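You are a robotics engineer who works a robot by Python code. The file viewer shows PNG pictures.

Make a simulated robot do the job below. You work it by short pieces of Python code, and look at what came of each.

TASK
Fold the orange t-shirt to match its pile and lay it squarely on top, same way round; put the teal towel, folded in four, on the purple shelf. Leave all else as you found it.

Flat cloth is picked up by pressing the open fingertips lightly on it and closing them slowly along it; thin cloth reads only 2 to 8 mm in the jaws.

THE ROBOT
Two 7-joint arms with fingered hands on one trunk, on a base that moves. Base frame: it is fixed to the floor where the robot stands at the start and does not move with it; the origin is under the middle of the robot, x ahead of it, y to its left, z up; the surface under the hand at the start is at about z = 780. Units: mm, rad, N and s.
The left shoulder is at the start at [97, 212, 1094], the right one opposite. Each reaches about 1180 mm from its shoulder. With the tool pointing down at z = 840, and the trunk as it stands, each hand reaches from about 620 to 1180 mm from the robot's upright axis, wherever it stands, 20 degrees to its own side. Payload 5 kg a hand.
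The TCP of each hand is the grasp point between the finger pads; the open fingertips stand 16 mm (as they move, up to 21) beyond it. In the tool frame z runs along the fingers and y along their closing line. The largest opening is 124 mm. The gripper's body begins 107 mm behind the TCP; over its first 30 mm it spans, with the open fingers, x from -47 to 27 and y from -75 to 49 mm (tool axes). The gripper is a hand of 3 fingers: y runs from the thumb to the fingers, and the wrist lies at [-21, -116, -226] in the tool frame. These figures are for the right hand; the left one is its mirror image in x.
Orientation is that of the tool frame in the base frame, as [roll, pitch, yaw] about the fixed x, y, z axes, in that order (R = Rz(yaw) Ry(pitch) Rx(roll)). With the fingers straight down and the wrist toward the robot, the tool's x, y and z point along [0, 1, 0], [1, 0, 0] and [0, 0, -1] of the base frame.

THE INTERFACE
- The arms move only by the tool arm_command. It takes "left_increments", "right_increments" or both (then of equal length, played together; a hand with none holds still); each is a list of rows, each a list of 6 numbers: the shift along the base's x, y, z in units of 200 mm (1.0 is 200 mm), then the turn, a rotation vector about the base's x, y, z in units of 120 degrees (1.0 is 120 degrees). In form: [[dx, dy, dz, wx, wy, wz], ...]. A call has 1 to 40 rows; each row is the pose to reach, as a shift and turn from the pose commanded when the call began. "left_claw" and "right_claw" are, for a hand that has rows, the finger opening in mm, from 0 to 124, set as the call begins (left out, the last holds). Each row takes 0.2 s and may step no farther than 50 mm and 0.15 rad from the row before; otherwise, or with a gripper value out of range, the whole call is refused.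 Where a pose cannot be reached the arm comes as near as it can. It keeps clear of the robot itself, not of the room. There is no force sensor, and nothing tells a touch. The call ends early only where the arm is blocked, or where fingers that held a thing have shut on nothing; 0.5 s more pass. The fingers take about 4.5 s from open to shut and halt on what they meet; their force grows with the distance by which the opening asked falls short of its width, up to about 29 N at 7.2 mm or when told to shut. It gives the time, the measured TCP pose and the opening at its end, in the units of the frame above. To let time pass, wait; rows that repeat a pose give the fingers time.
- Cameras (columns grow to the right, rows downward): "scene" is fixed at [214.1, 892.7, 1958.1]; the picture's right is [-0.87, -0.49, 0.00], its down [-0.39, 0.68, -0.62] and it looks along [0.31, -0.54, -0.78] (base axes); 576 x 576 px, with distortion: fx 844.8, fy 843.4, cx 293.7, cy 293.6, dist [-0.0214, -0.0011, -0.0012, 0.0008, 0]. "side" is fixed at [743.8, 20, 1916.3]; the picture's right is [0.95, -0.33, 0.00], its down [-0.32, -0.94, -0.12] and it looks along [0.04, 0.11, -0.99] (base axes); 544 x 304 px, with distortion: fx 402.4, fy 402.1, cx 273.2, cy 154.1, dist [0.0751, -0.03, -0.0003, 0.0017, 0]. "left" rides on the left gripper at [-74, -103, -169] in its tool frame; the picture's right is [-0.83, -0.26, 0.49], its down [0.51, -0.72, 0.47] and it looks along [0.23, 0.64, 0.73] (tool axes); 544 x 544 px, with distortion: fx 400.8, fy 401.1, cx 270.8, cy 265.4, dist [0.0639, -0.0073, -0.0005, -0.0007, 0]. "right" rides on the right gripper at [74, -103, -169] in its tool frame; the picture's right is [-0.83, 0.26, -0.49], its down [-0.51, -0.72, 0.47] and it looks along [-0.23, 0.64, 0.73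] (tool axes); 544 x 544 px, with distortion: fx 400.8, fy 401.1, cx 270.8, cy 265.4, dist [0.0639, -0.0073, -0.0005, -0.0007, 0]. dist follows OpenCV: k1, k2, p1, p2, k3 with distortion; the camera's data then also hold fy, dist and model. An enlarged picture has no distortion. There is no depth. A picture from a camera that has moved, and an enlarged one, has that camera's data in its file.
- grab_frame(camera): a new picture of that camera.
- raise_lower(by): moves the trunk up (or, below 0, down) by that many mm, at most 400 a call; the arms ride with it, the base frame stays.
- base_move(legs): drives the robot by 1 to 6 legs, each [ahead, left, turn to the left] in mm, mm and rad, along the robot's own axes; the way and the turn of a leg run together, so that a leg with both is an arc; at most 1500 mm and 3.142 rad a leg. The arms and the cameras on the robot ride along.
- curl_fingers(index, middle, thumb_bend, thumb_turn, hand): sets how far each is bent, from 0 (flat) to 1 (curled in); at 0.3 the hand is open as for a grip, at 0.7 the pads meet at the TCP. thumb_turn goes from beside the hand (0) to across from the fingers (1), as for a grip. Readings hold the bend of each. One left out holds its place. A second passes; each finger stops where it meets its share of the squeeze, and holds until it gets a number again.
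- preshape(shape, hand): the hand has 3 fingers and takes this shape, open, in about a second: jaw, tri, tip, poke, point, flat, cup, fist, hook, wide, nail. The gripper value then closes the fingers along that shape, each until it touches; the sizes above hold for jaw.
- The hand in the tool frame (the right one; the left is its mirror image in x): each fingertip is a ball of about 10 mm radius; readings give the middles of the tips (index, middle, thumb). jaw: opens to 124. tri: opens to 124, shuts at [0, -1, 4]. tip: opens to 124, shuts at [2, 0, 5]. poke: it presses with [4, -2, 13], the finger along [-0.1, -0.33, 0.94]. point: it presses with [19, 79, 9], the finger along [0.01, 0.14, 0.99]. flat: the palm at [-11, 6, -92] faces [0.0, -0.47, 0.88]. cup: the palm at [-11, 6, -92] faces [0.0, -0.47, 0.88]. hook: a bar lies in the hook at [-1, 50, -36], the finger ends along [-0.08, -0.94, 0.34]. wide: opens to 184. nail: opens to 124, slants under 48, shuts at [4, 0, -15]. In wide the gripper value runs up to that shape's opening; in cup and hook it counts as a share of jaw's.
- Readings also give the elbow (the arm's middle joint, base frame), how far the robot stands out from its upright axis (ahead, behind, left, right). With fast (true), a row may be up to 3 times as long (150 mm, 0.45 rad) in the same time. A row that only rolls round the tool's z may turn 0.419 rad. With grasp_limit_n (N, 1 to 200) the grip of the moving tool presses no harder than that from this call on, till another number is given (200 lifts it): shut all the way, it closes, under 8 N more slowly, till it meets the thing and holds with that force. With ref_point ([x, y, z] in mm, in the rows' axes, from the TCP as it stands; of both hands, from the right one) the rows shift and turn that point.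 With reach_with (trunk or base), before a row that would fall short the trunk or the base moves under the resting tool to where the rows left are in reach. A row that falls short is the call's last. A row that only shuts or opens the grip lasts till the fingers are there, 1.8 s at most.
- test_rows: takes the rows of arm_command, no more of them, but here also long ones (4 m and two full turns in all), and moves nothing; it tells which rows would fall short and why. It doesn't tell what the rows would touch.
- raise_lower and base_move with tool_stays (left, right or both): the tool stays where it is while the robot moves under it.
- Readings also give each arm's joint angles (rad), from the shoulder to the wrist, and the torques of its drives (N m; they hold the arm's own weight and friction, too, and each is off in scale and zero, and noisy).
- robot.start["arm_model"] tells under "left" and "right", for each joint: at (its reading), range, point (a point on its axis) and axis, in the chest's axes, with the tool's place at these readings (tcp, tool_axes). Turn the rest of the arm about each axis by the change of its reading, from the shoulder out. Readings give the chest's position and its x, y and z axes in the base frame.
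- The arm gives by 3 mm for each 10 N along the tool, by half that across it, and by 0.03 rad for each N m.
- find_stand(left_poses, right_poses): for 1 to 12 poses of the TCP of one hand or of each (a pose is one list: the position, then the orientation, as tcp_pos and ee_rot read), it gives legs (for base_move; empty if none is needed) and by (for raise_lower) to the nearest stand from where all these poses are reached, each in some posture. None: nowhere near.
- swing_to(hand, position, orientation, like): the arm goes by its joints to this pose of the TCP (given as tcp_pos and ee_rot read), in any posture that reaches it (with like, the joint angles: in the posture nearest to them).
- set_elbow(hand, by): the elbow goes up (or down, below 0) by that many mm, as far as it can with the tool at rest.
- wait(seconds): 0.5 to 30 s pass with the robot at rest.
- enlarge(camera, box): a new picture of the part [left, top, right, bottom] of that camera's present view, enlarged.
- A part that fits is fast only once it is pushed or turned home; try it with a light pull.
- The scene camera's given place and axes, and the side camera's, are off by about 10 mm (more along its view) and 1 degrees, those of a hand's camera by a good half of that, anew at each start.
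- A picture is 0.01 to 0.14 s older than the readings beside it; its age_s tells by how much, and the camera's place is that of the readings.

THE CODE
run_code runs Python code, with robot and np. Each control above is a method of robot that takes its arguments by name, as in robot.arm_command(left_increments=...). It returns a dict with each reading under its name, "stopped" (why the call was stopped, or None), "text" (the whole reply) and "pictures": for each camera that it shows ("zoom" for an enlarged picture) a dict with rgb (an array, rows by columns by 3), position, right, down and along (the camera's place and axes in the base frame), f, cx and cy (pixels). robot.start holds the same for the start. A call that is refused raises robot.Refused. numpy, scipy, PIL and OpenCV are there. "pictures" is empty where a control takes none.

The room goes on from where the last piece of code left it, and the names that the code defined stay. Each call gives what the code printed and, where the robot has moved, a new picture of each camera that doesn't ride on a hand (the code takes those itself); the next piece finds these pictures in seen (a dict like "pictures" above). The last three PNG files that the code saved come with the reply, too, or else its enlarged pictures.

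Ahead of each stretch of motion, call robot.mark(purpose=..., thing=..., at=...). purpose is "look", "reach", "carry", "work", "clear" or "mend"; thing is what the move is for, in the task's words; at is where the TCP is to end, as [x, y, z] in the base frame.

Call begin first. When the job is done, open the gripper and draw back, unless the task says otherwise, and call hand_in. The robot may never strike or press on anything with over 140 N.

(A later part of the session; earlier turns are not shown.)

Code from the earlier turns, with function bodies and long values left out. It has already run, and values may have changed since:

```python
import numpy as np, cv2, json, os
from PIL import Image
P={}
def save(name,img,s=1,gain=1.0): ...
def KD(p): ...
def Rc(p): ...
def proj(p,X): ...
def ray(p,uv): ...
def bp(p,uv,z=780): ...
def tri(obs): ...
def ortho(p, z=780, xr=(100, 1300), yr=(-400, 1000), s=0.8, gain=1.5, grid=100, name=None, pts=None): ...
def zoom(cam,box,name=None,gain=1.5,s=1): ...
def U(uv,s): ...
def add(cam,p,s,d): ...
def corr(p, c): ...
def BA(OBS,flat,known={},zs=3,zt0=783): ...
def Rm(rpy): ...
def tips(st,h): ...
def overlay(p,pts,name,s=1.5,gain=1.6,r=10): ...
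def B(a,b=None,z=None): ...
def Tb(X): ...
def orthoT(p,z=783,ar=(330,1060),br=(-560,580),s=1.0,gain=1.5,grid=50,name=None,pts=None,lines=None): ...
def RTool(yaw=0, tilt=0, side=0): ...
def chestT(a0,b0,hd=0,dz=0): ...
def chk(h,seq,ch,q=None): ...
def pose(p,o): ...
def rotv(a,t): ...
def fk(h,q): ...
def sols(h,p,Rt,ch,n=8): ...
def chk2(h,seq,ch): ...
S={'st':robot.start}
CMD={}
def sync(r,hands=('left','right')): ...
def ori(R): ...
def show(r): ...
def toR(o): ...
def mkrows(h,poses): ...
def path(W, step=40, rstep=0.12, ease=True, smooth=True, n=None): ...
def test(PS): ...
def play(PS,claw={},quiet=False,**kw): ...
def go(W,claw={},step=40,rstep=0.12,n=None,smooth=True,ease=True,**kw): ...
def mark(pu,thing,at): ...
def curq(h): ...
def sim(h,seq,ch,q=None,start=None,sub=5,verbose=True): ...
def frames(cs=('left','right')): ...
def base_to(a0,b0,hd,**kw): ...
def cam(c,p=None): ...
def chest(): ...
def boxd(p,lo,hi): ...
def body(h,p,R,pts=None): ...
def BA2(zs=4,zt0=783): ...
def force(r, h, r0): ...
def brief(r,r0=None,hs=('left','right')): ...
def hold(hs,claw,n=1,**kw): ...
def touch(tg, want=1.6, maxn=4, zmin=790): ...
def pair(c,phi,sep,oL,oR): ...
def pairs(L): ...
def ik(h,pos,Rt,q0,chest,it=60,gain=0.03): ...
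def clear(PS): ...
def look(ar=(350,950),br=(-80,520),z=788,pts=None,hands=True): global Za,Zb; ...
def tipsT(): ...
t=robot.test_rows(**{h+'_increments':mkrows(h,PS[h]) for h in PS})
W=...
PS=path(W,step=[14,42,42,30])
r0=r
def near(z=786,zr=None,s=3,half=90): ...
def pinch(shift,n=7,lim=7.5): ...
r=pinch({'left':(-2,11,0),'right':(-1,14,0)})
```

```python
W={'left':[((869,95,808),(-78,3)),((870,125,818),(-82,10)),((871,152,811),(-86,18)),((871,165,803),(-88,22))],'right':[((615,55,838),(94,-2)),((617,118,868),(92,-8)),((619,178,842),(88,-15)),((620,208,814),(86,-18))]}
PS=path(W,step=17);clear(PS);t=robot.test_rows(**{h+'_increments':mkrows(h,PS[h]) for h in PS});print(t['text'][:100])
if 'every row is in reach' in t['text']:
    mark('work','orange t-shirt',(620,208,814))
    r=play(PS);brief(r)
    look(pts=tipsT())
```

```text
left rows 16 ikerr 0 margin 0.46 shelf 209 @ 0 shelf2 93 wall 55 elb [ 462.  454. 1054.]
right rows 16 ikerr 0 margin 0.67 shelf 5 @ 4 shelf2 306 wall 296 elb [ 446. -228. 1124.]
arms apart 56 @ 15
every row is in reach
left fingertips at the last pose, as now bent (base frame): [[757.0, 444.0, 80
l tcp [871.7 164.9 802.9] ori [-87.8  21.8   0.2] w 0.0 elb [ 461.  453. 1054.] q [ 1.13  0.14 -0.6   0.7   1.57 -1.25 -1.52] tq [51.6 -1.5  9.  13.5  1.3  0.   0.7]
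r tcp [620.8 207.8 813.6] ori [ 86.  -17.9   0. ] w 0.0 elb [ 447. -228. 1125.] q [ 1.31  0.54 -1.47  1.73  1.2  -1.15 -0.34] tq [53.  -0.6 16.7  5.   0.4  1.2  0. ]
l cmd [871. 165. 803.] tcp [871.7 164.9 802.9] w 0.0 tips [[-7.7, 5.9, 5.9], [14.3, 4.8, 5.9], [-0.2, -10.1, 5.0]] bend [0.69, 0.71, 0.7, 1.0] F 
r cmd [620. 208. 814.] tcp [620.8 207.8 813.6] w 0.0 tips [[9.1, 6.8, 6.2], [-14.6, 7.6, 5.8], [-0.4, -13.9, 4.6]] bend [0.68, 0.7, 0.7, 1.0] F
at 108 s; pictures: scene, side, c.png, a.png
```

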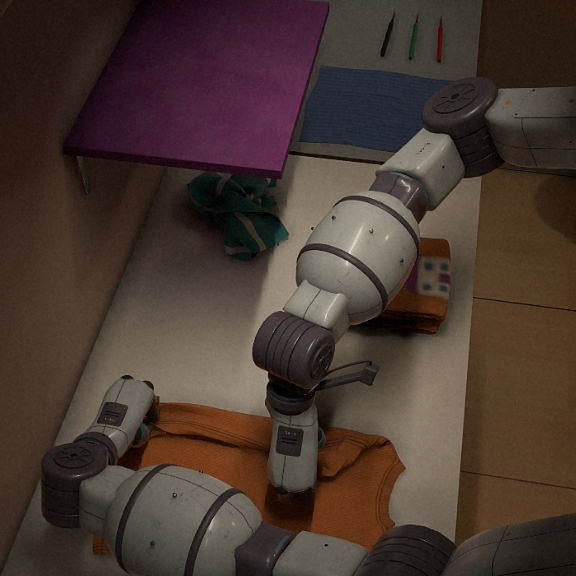

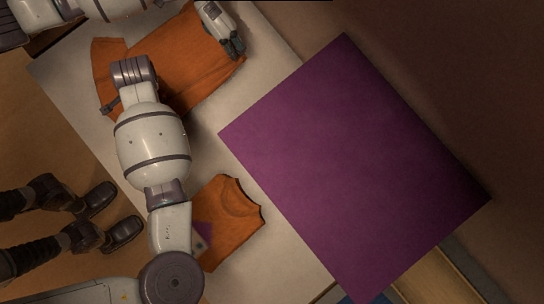

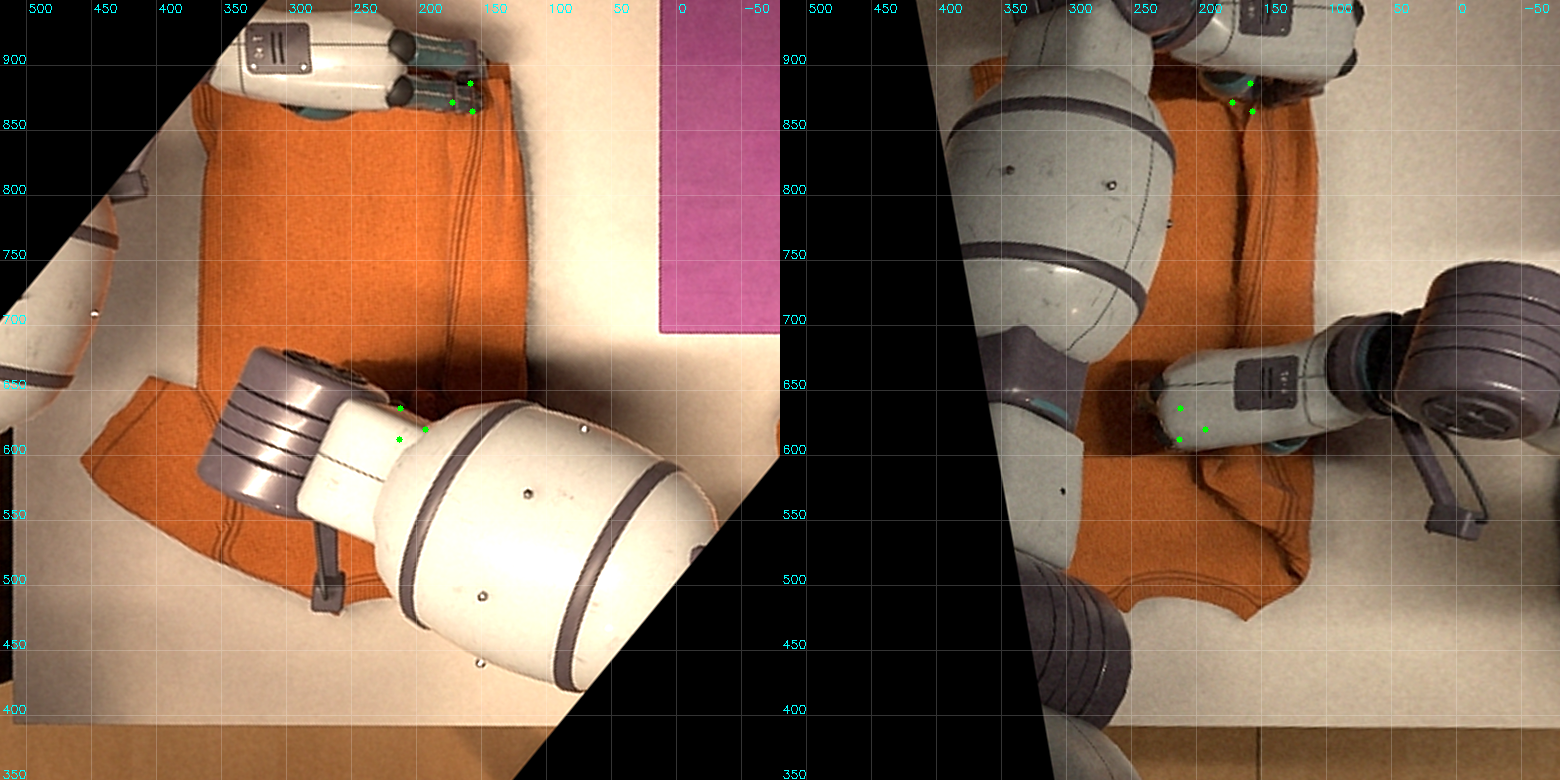

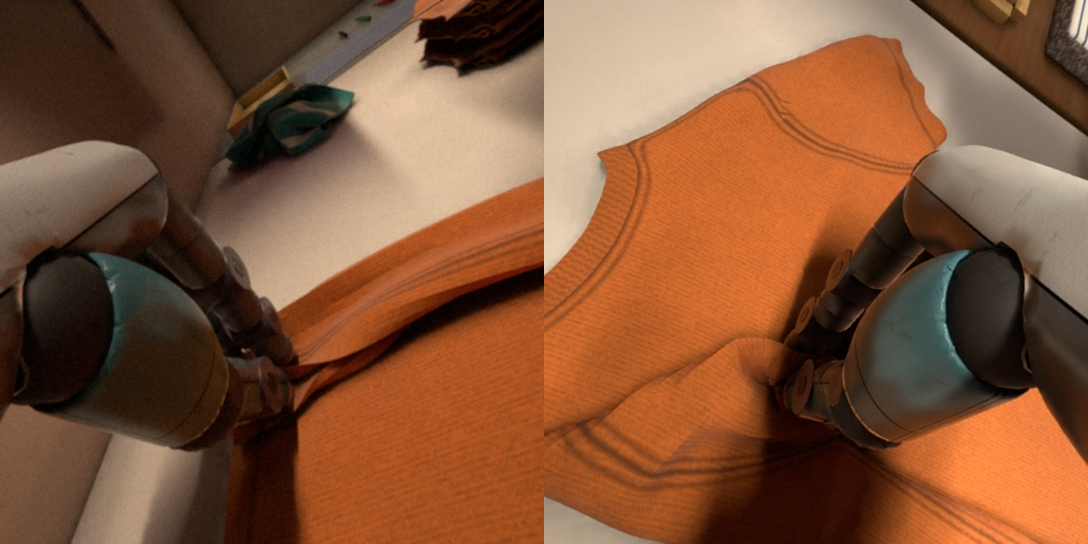

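```python
r=go({'left':[((871,165,803),(-88,22))],'right':[((621,218,812),(86,-18))]},step=6,quiet=True)
mark('clear','orange t-shirt',(640,262,850))
r=hold(['left','right'],{'left':22,'right':26},n=1);brief(r)
W={'left':[((871,195,805),(-86,20)),((868,225,825),(-80,12)),((760,350,850),(-74,4)),((640,405,840),(-76,0))],'right':[((624,246,816),(86,-14)),((630,262,845),(82,-6)),((680,200,860),(70,0)),((780,215,850),(66,0))]}
PS=path(W,step=[12,20,42,42]);clear(PS);t=robot.test_rows(**{h+'_increments':mkrows(h,PS[h]) for h in PS});print(t['text'][:100])
```

```text
l cmd [871. 165. 803.] tcp [871.6 165.  803.3] w 21.8 tips [[-9.5, 20.0, 4.7], [15.4, 20.8, 2.9], [0.5, -21.6, 3.3]] bend [0.63, 0.63, 0.63, 1.0] F 
r cmd [621. 218. 812.] tcp [621.1 217.8 811.4] w 25.8 tips [[7.4, 22.0, 4.8], [-15.5, 22.7, 4.8], [0.5, -23.6, 3.1]] bend [0.62, 0.62, 0.62, 1.0] F 
left rows 14 ikerr 0 margin 0.54 shelf 301 @ 0 shelf2 -28 wall 56 elb [ 251.  746. 1044.]
right rows 14 ikerr 0 margin 0.74 shelf 7 @ 12 shelf2 262 wall 171 elb [ 448. -219. 1118.]
arms apart 46 @ 2
every row is in reach
left fingertips at the last pose, as now bent (base frame): [[466.0, 580.0, 83
at 111 s; pictures: scene, side
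```

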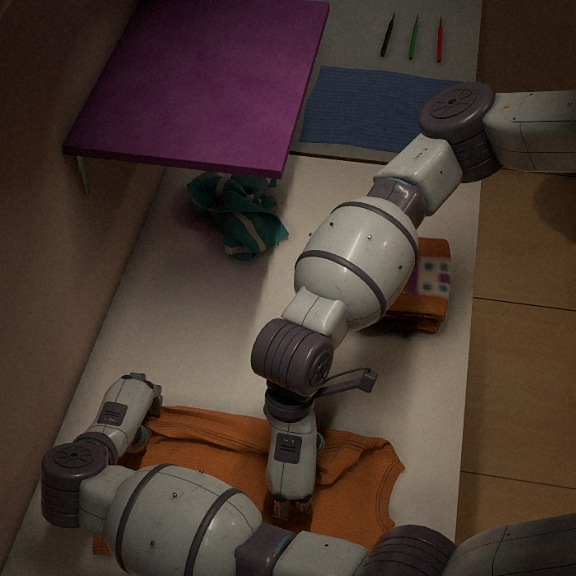

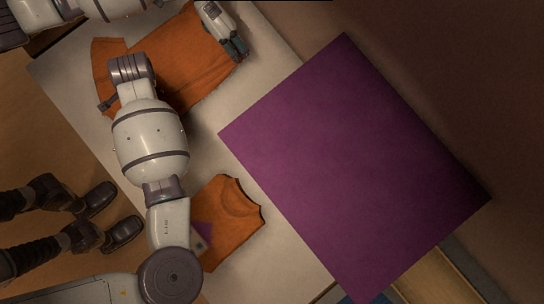

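```python
W={'left':[((871,195,805),(-86,20)),((866,218,825),(-78,12)),((740,275,845),(-55,4)),((625,345,840),(-62,0)),((592,424,812),(-80,0))],'right':[((624,246,816),(86,-14)),((622,250,850),(80,-6)),((590,140,875),(62,0)),((585,110,875),(56,0)),((600,125,870),(56,0))]}
PS=path(W,step=[12,20,42,42,32]);clear(PS);t=robot.test_rows(**{h+'_increments':mkrows(h,PS[h]) for h in PS});print(t['text'][:100])
```

```text
left rows 17 ikerr 0 margin 0.54 shelf 302 @ 0 shelf2 28 wall 56 elb [ 219.  778. 1066.]
right rows 17 ikerr 0 margin 0.41 shelf 79 @ 0 shelf2 271 wall 299 elb [ 328. -363. 1130.]
arms apart 44 @ 1
every row is in reach
left fingertips at the last pose, as now bent (base frame): [[413.0, 581.0, 80
at 111 s; pictures: scene, side
```

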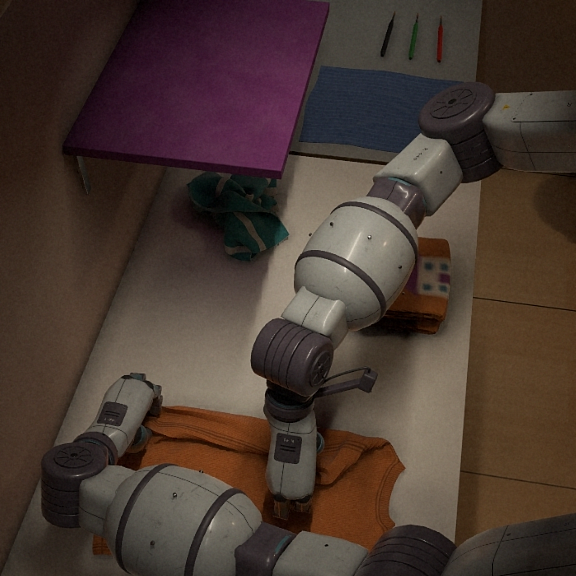

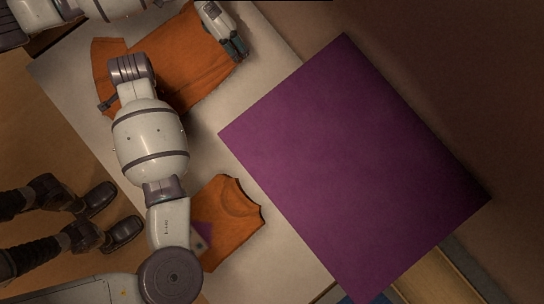

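```python
r=play(PS)
look(pts=tipsT());Zb=zoom('scene',[130,360,420,576],'b.png',1.7,1.7)
```

```text
l tcp [592.2 424.2 811.4] ori [-80.    0.2   0. ] w 20.7 elb [ 217.  775. 1059.] q [ 0.62  0.91 -0.65  1.85  1.42 -1.12 -0.89] tq [28.9 19.5 19.2  9.4  0.7  0.5  0.7]
r tcp [600.  124.9 869.6] ori [56.1  0.1  0.1] w 25.8 elb [ 329. -363. 1132.] q [ 1.12  0.89 -1.28  2.06  0.96 -0.89  0.17] tq [41.6  7.1 16.5  4.4 -0.   2.   0.1]
at 115 s; pictures: scene, side, c.png, a.png, b.png
```

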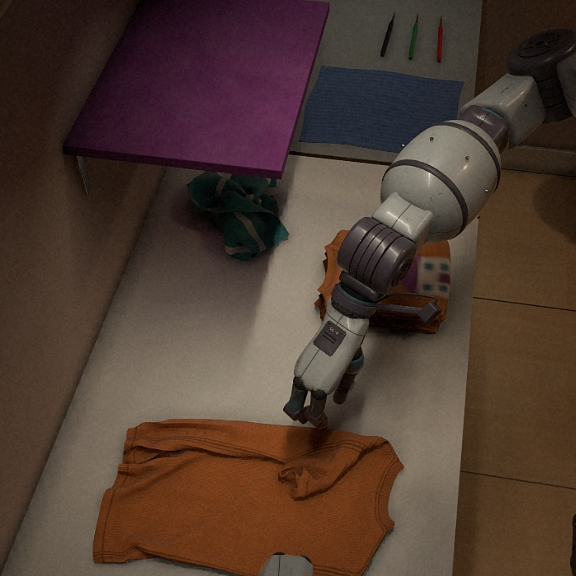

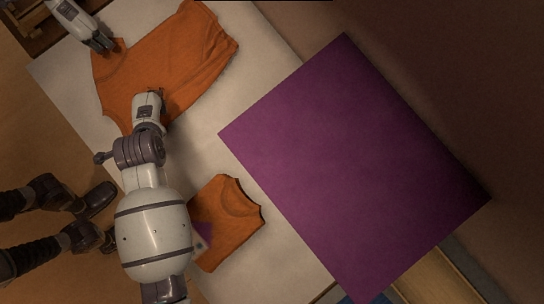

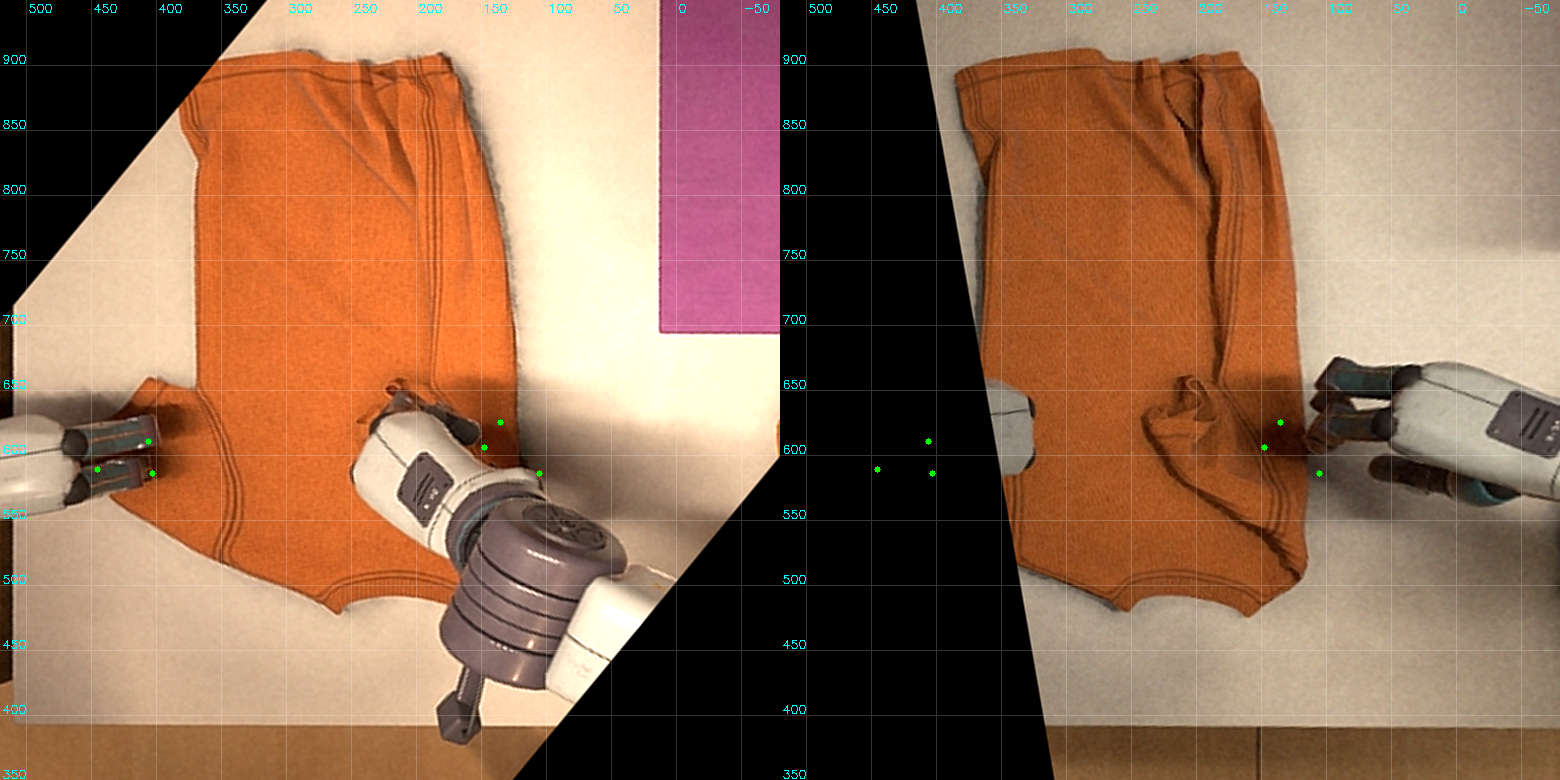

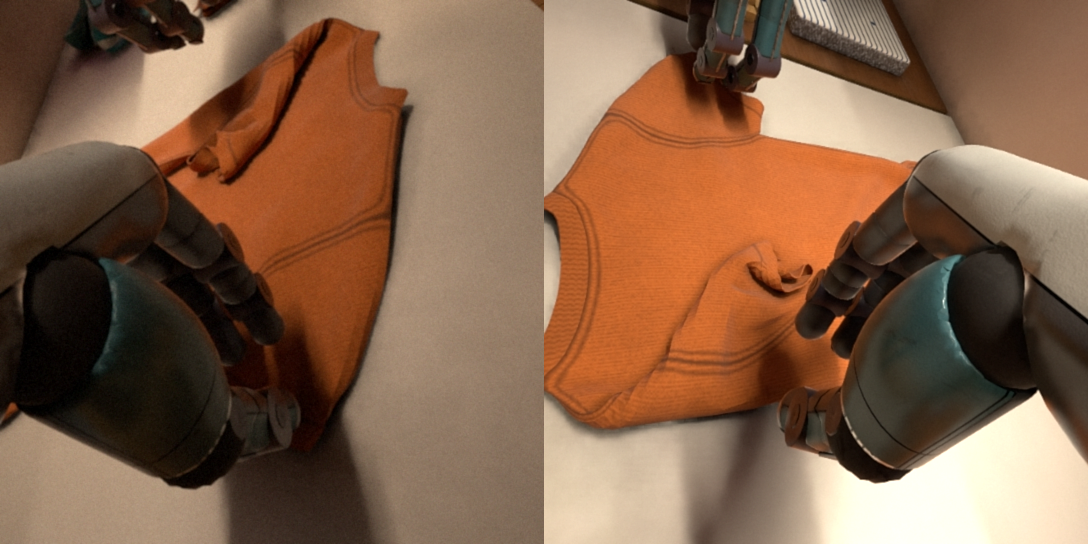

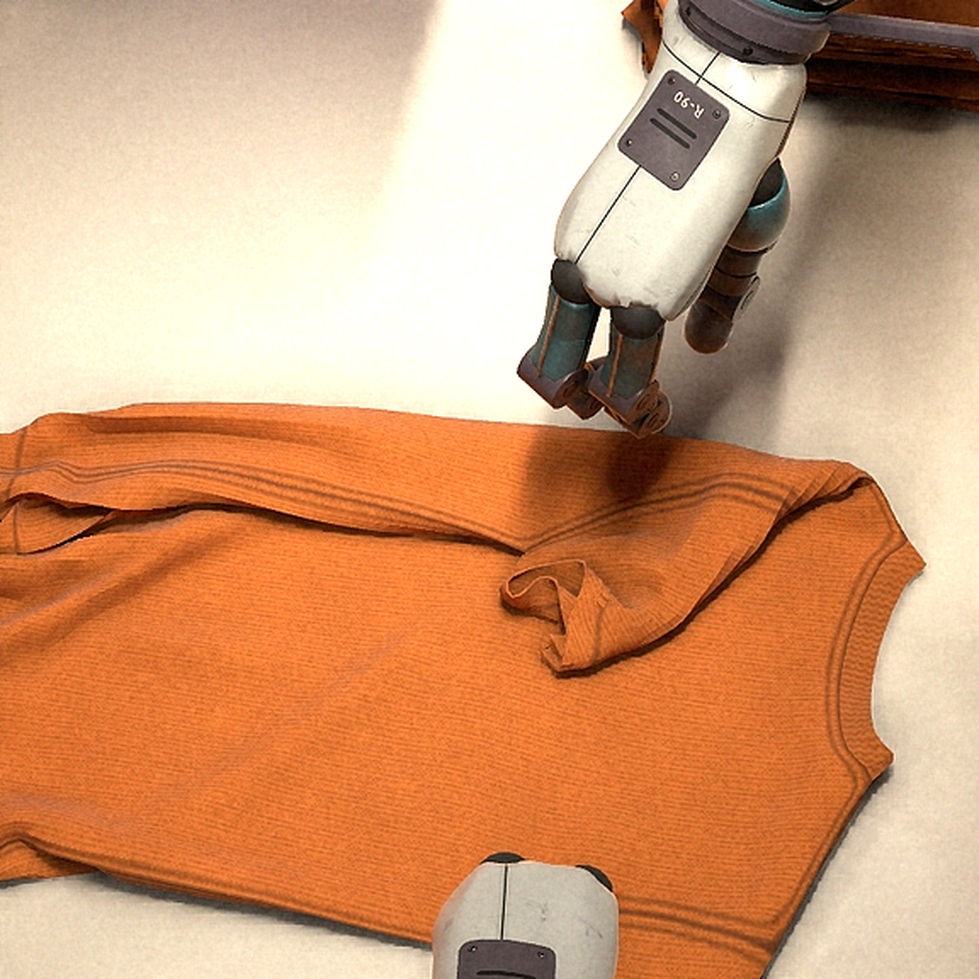

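```python
W={'right':[((740,185,850),(24,)),((866,184,820),(8,))]}
PS=path(W,step=[42,32]);clear(PS)
clear({'right':PS['right']+[(np.array([866,140,800.]),RTool(8))]})
mark('mend','orange t-shirt',(866,184,802))
r=play(PS,{'right':34});r0=r
near(786,792);print(tipsT().round(0))
Image.fromarray(np.hstack([np.clip(P[h]['rgb']*1.6,0,255).astype(np.uint8) for h in('left','right')])).save('a.png')
```

```text
right rows 11 ikerr 0 margin 0.47 shelf 50 @ 10 shelf2 300 wall 93 elb [ 441. -166. 1068.]
arms apart 147 @ 7
right rows 12 ikerr 0 margin 0.47 shelf 47 @ 11 shelf2 300 wall 93 elb [ 426. -192. 1066.]
arms apart 147 @ 7
l tcp [592.2 424.1 811.1] ori [-79.9   0.2  -0.1] w 20.7 elb [ 217.  775. 1059.] q [ 0.63  0.91 -0.65  1.85  1.42 -1.12 -0.89] tq [28.4 20.4 19.2 10.3  0.8  0.6  0.7]
r tcp [866.7 184.2 819.8] ori [ 8.2 -0.1 -0.2] w 32.3 elb [ 442. -165. 1068.] q [ 1.17  0.39 -1.15  1.38  0.49 -1.09  0.82] tq [60.1  1.3 15.5  6.  -0.9  1.7  0.2]
[[586. 403. 806.]
 [611. 406. 808.]
 [589. 445. 808.]
 [891. 195. 815.]
 [896. 172. 815.]
 [839. 180. 816.]]
at 118 s; pictures: scene, side, b.png, a.png
```

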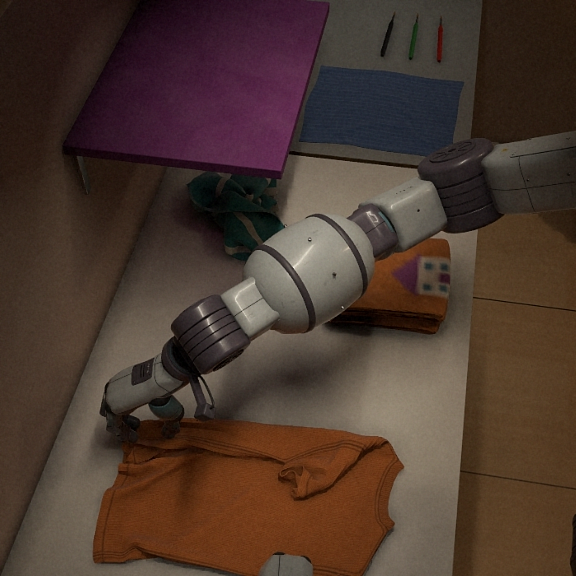

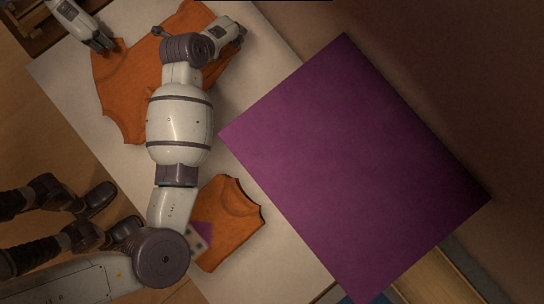

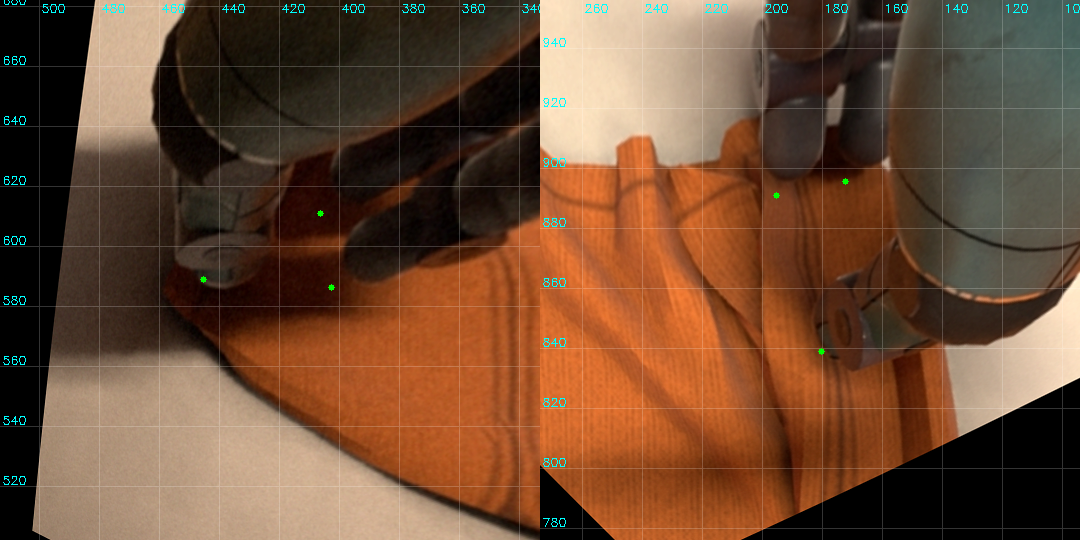

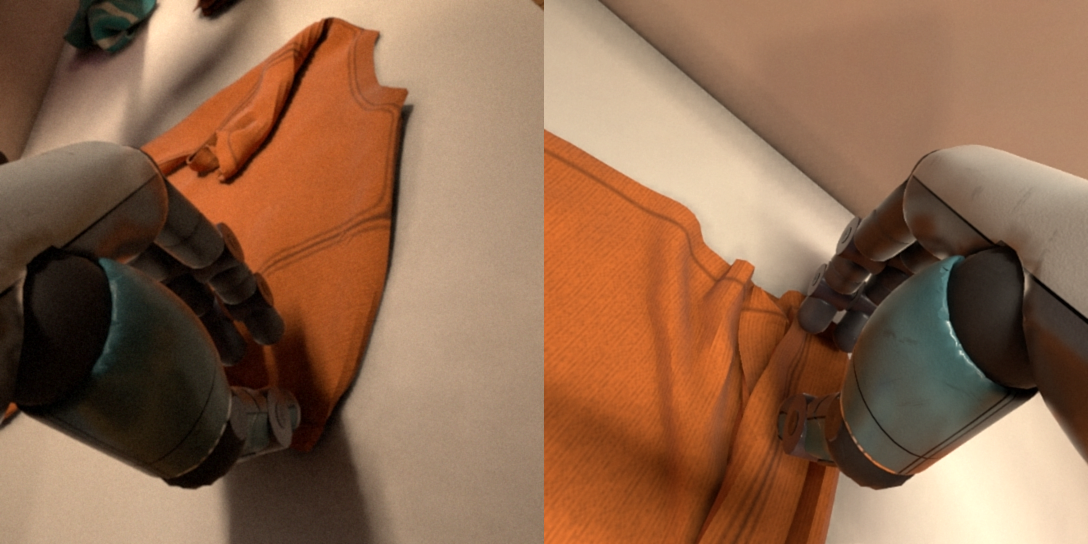

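```python
r=touch({'right':((864,186,801),(8,))},want=1.5,zmin=795);z=CMD['right'][0][2]
mark('mend','orange t-shirt',(862,146,z))
r=go({'right':[((862,146,z),(-10,))]},step=10,quiet=True);brief(r,r0,['right'])
W={'right':[((862,147,820),(-8,)),((862,240,850),(35,)),((868,362,818),(72,))]}
PS=path(W,step=[14,40,35]);clear(PS)
mark('reach','orange t-shirt',(868,362,800))
r=play(PS,{'right':27});r0=r
look(pts=tipsT());near(786,788);print(tipsT().round(0))
```

```text
{'right': (np.float64(801.0), np.float64(803.4))}
r cmd [862. 146. 801.] tcp [862.9 146.7 802.6] w 33.7 tips [[8.3, 26.8, 5.4], [-14.6, 26.1, 5.1], [-1.0, -28.4, 4.0]] bend [0.59, 0.59, 0.59, 1.0] F [ 0.3 -0.9  6. ]
right rows 16 ikerr 0 margin 0.47 shelf 27 @ 7 shelf2 199 wall 82 elb [ 501.  -14. 1117.]
arms apart 141 @ 15
l tcp [592.5 424.2 811.2] ori [-79.9   0.2  -0.1] w 20.7 elb [ 217.  775. 1059.] q [ 0.63  0.91 -0.65  1.85  1.42 -1.13 -0.89] tq [27.6 19.6 19.6  9.1  0.9  0.6  0.7]
r tcp [868.5 362.1 817.7] ori [72.   0.   0.2] w 27.5 elb [ 499.  -11. 1113.] q [ 1.32  0.06 -1.18  0.83  1.37 -0.94 -0.72] tq [65.  -5.7 11.9  5.   1.1  1.4  0.3]
[[587. 403. 807.]
 [611. 406. 808.]
 [589. 446. 808.]
 [868. 386. 813.]
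 [890. 380. 813.]
 [861. 338. 815.]]
at 125 s; pictures: scene, side, c.png, a.png, b.png
```

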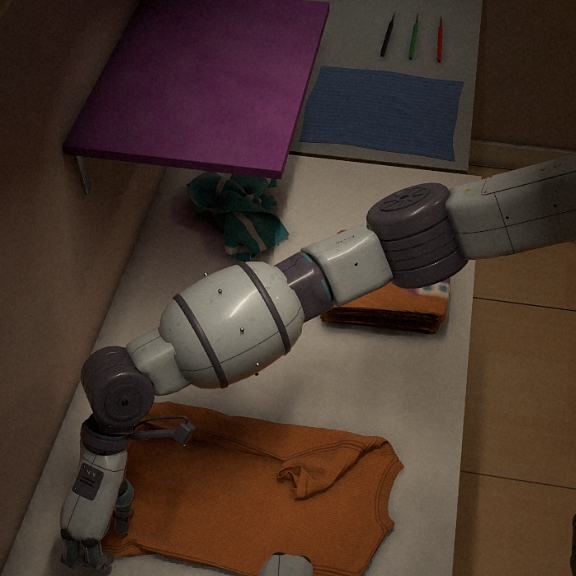

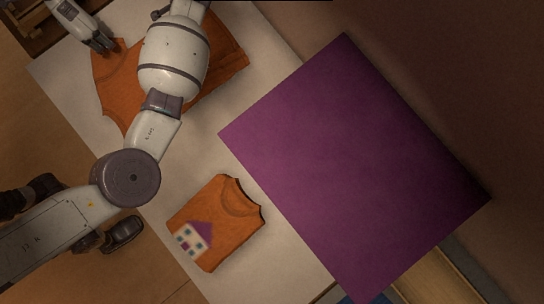

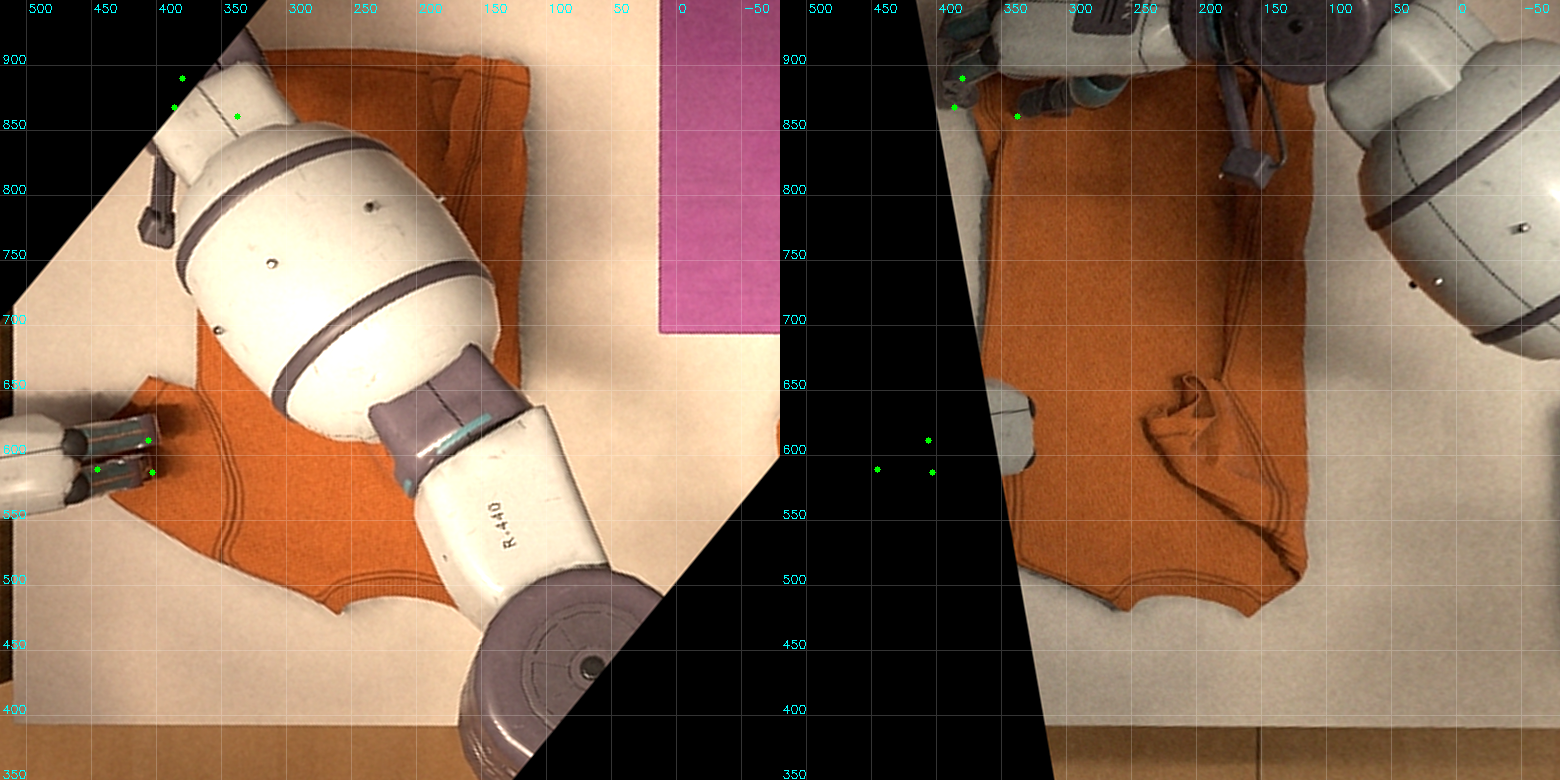

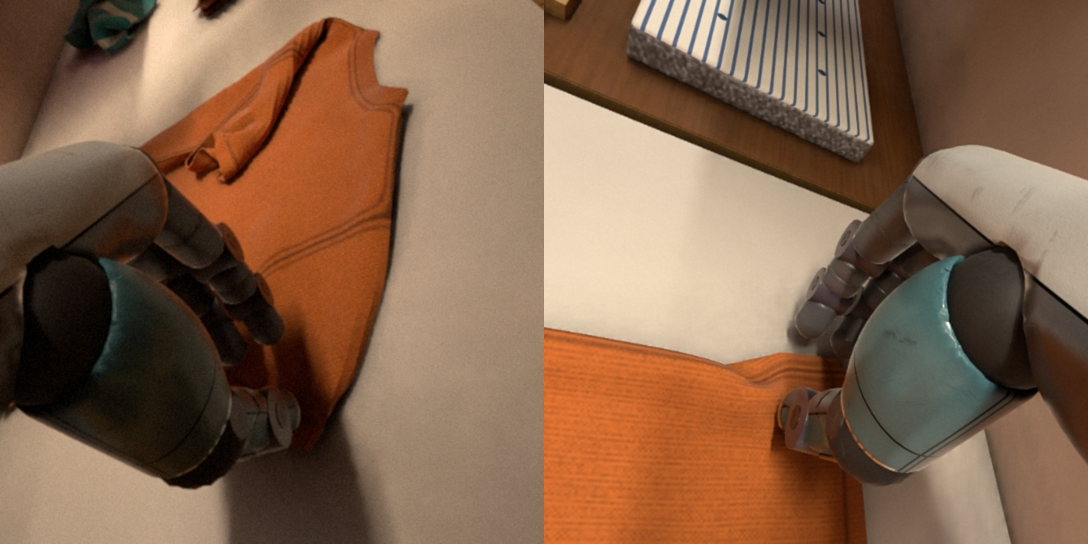

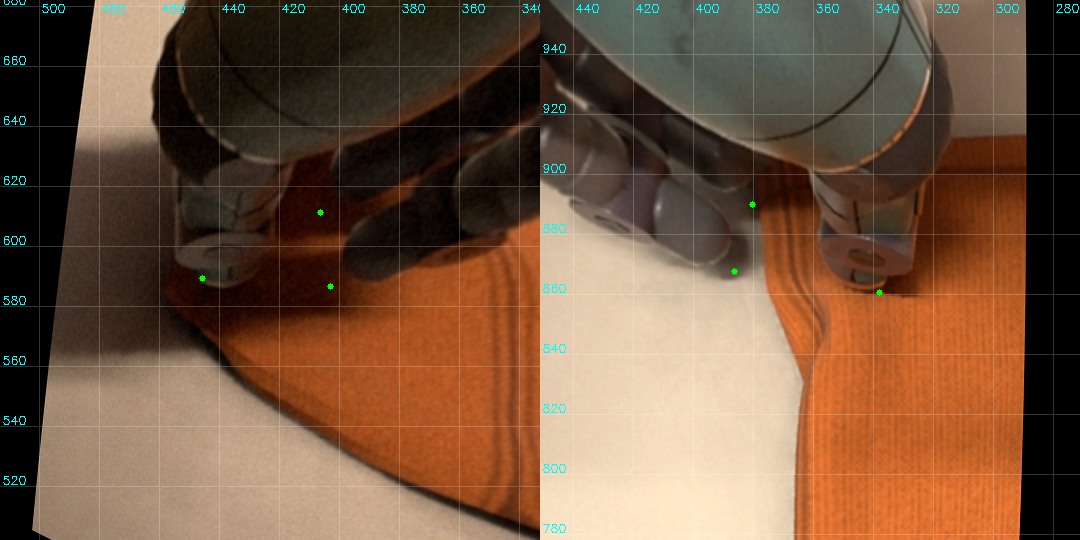

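```python
r=go({'left':[((586,438,802),(-82,))],'right':[((875,362,809),(74,))]},{'left':29},step=10,quiet=True)
r=touch({'left':((586,438,791),(-82,)),'right':((875,362,799.5),(74,))},want=1.5,zmin=786);brief(r,r0)
mark('work','orange t-shirt',(587,426,791))
r=pinch({'left':(1,-12,0),'right':(-3,-11,0)});brief(r,r0);print(r['time_s'])
frames();Image.fromarray(np.hstack([np.clip(P[h]['rgb']*1.6,0,255).astype(np.uint8) for h in('left','right')])).save('a.png')
```

```text
{'left': (np.float64(791.0), np.float64(792.2)), 'right': (np.float64(799.5), np.float64(800.7))}
l cmd [586. 438. 791.] tcp [586.  437.8 792.2] w 26.9 tips [[-8.2, 24.4, 5.0], [15.6, 23.7, 5.2], [-0.3, -25.8, 3.7]] bend [0.61, 0.61, 0.62, 1.0] F [ 2.4 -1.1  2.7]
r cmd [875.  362.  799.5] tcp [875.4 362.2 800.7] w 27.9 tips [[8.2, 22.9, 5.2], [-14.7, 23.9, 4.7], [-1.1, -25.6, 2.6]] bend [0.61, 0.61, 0.61, 1.0] F [1.4 0.  0.2]
l cmd [587. 426. 791.] tcp [586.7 425.9 792.4] w 0.0 tips [[-8.4, 4.6, 5.7], [15.6, 4.1, 3.1], [-0.4, -13.0, 4.0]] bend [0.7, 0.71, 0.7, 1.0] F [0.3 1.4 5.1]
r cmd [872.  351.  799.5] tcp [871.8 352.8 801.6] w 0.0 tips [[7.4, 5.2, 5.7], [-15.7, 5.2, 5.0], [-0.8, -11.7, 4.2]] bend [0.68, 0.71, 0.7, 1.0] F [2.6 1.8 2.3]
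129.2
at 129 s; pictures: scene, side, a.png
```

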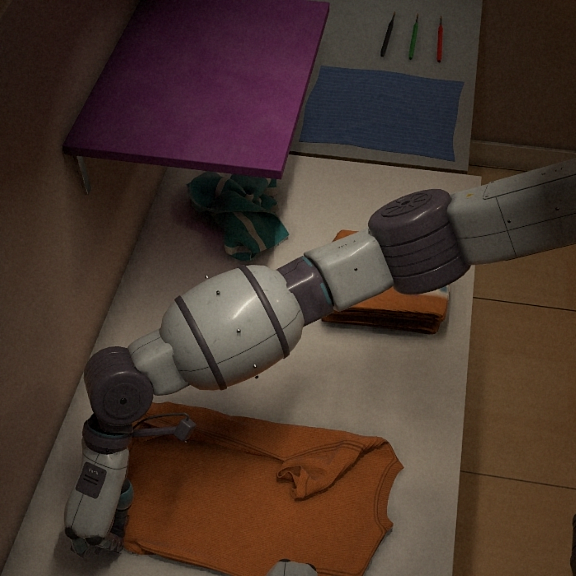

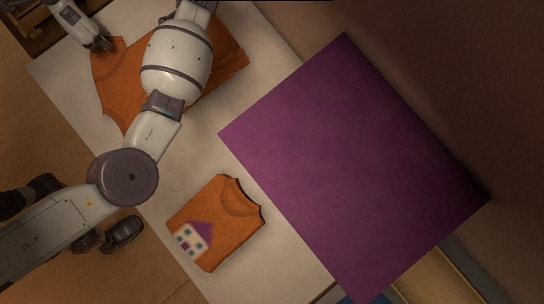

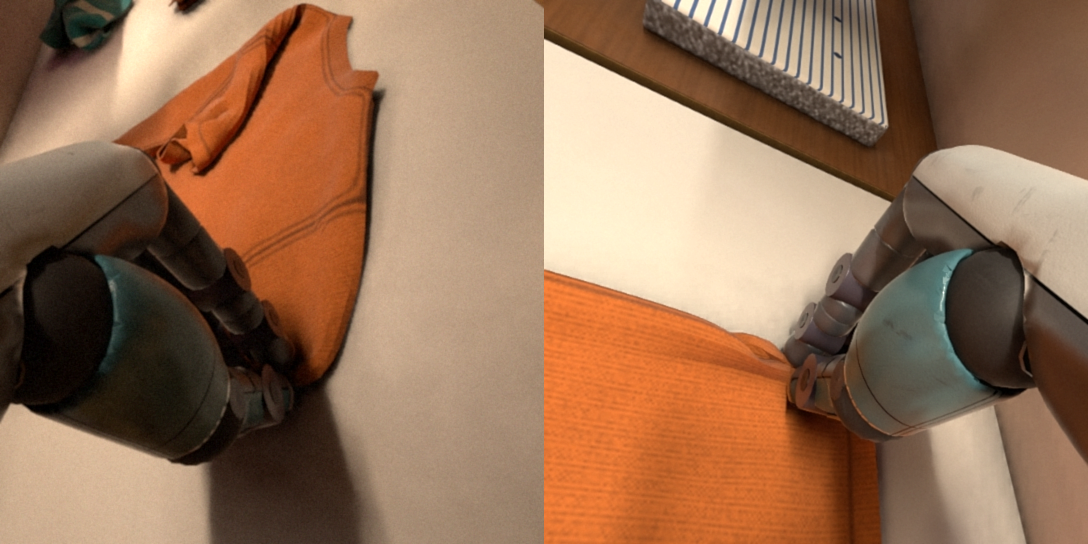

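```python
W={'left':[((586,385,840),(-84,-2)),((586,300,885),(-86,-6)),((586,215,850),(-86,-11)),((586,174,814),(-86,-14))],'right':[((873,337,818),(76,3)),((874,300,832),(78,8)),((875,268,822),(80,13)),((875,251,811),(80,16))]}
PS=path(W,step=19);clear(PS);t=robot.test_rows(**{h+'_increments':mkrows(h,PS[h]) for h in PS});print(t['text'][:100])
```

```text
left rows 20 ikerr 0 margin 0.54 shelf 242 @ 19 shelf2 27 wall 337 elb [ 363.  601. 1004.]
right rows 20 ikerr 0 margin 0.45 shelf 37 @ 16 shelf2 219 wall 72 elb [ 464.  -95. 1070.]
arms apart 67 @ 19
every row is in reach
left fingertips at the last pose, as now bent (base frame): [[484.0, 359.0, 80
at 129 s; pictures: scene, side
```

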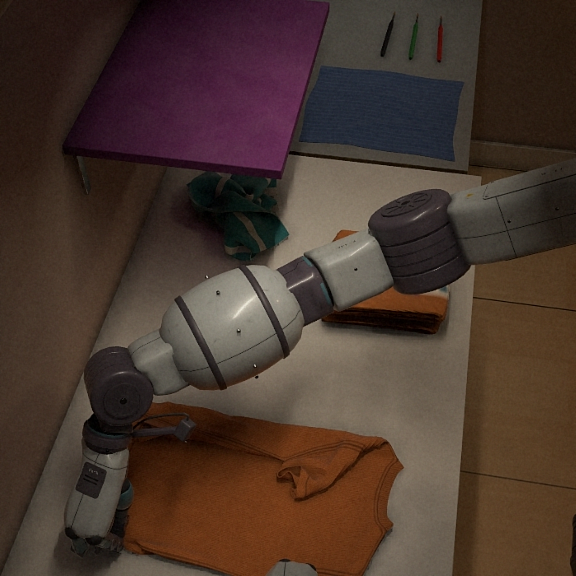

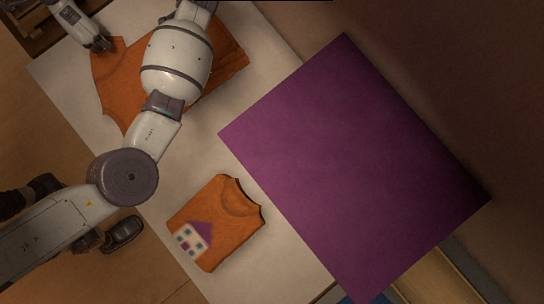

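```python
mark('work','orange t-shirt',(586,174,814))
r=play(PS);brief(r)
look(pts=tipsT())
```

```text
l tcp [586.4 174.3 813.9] ori [-86.  -13.9  -0.1] w 0.0 elb [356. 596. 995.] q [ 0.9   0.46 -0.99  1.83  0.96 -1.42 -0.47] tq [35.4  0.4 17.3 11.7  0.2  0.6  0.6]
r tcp [875.5 250.7 810.7] ori [79.8 15.9  0.2] w 0.0 elb [ 465.  -94. 1070.] q [ 1.19  0.22 -0.94  0.86  1.68 -1.   -1.25] tq [64.4 -1.9 10.9  7.4  1.5  1.2  0.4]
l cmd [586. 174. 814.] tcp [586.4 174.3 813.9] w 0.0 tips [[-8.8, 3.0, 5.6], [15.3, 5.6, 4.6], [0.9, -9.3, 4.4]] bend [0.7, 0.71, 0.7, 1.0] F 
r cmd [875. 251. 811.] tcp [875.5 250.7 810.7] w 0.0 tips [[8.8, 5.0, 4.7], [-15.7, 5.2, 5.0], [-0.8, -11.7, 4.2]] bend [0.68, 0.71, 0.7, 1.0] F
at 134 s; pictures: scene, side, c.png, a.png
```

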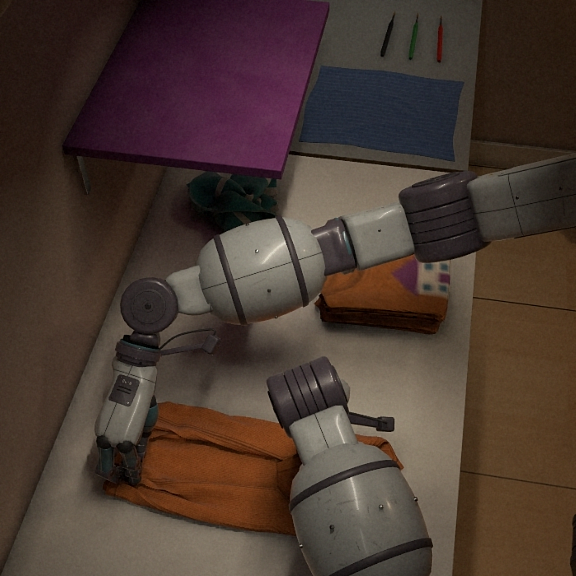

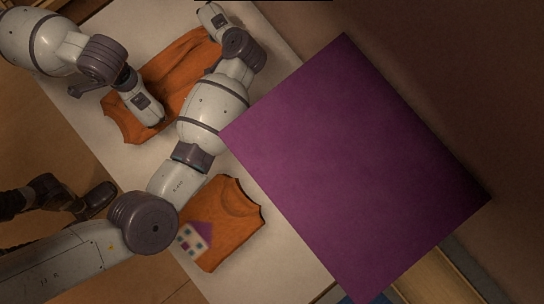

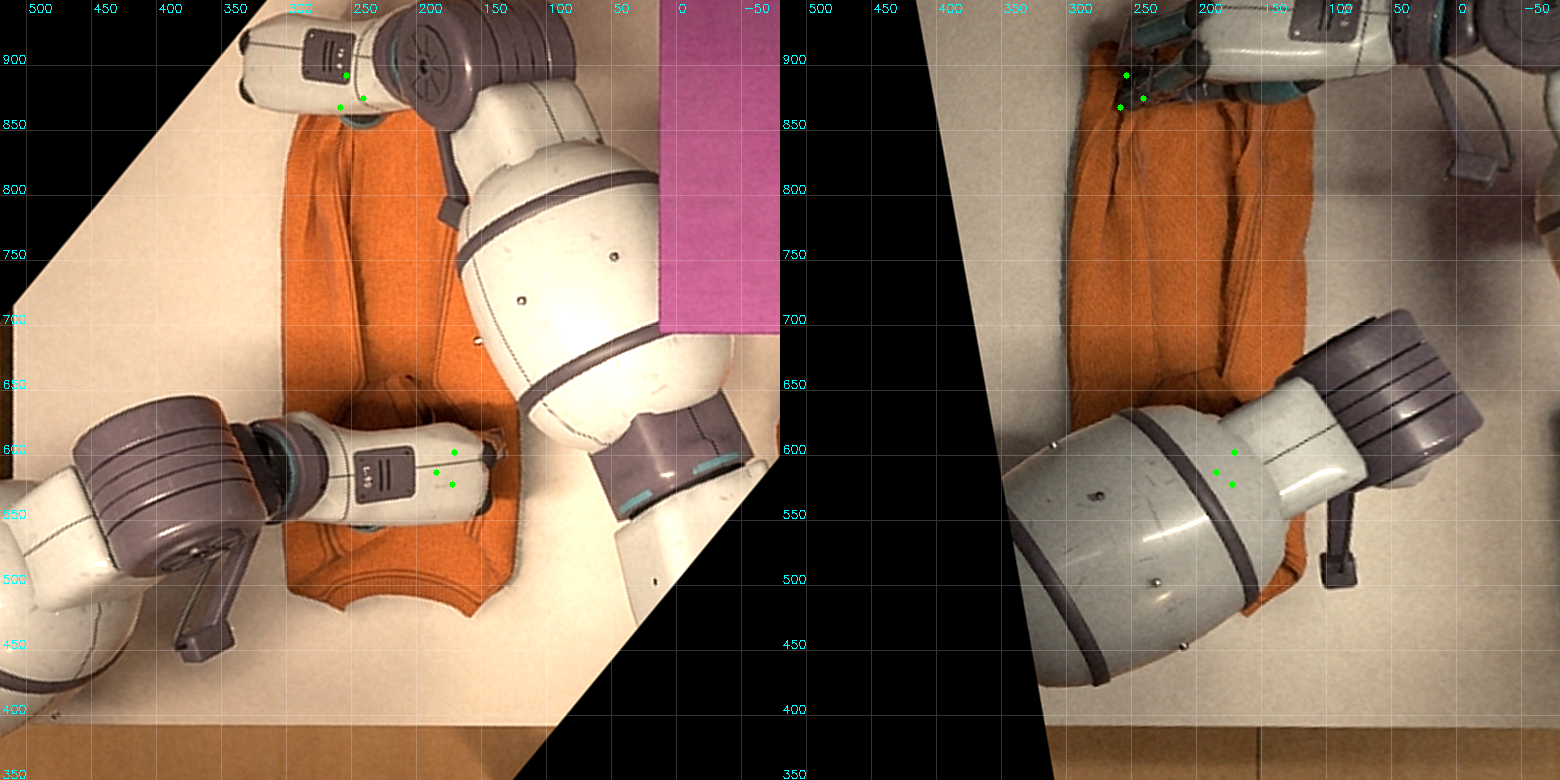

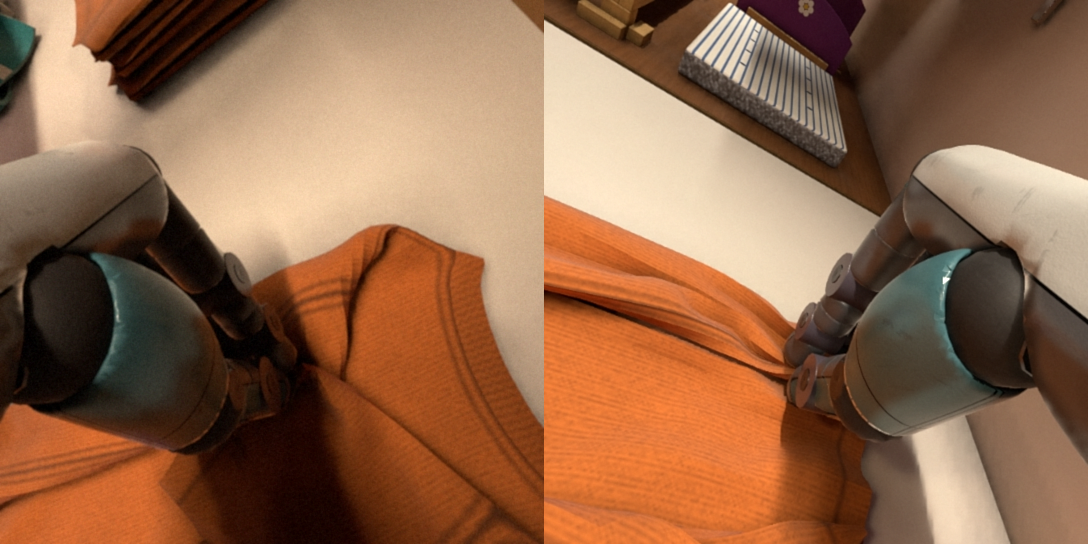

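```python
mark('clear','orange t-shirt',(586,172,850))
r=hold(['left','right'],{'left':22,'right':20},n=1)
W={'left':[((586,170,845),(-84,-10)),((560,230,880),(-62,0)),((505,300,880),(-35,0)),((495,300,870),(-25,0))],'right':[((872,250,836),(76,12)),((780,190,850),(45,2)),((600,110,870),(28,0)),((495,116,870),(25,0))]}
PS=path(W,step=[14,42,42,40]);clear(PS);t=robot.test_rows(**{h+'_increments':mkrows(h,PS[h]) for h in PS});print(t['text'][:100])
```

```text
left rows 18 ikerr 0 margin 0.12 shelf 241 @ 0 shelf2 162 wall 338 elb [151. 716. 977.]
right rows 18 ikerr 0 margin 0.13 shelf 12 @ 4 shelf2 305 wall 75 elb [ 244. -366. 1063.]
arms apart 28 @ 8
every row is in reach
left fingertips at the last pose, as now bent (base frame): [[382.0, 442.0, 86
at 135 s; pictures: scene, side
```

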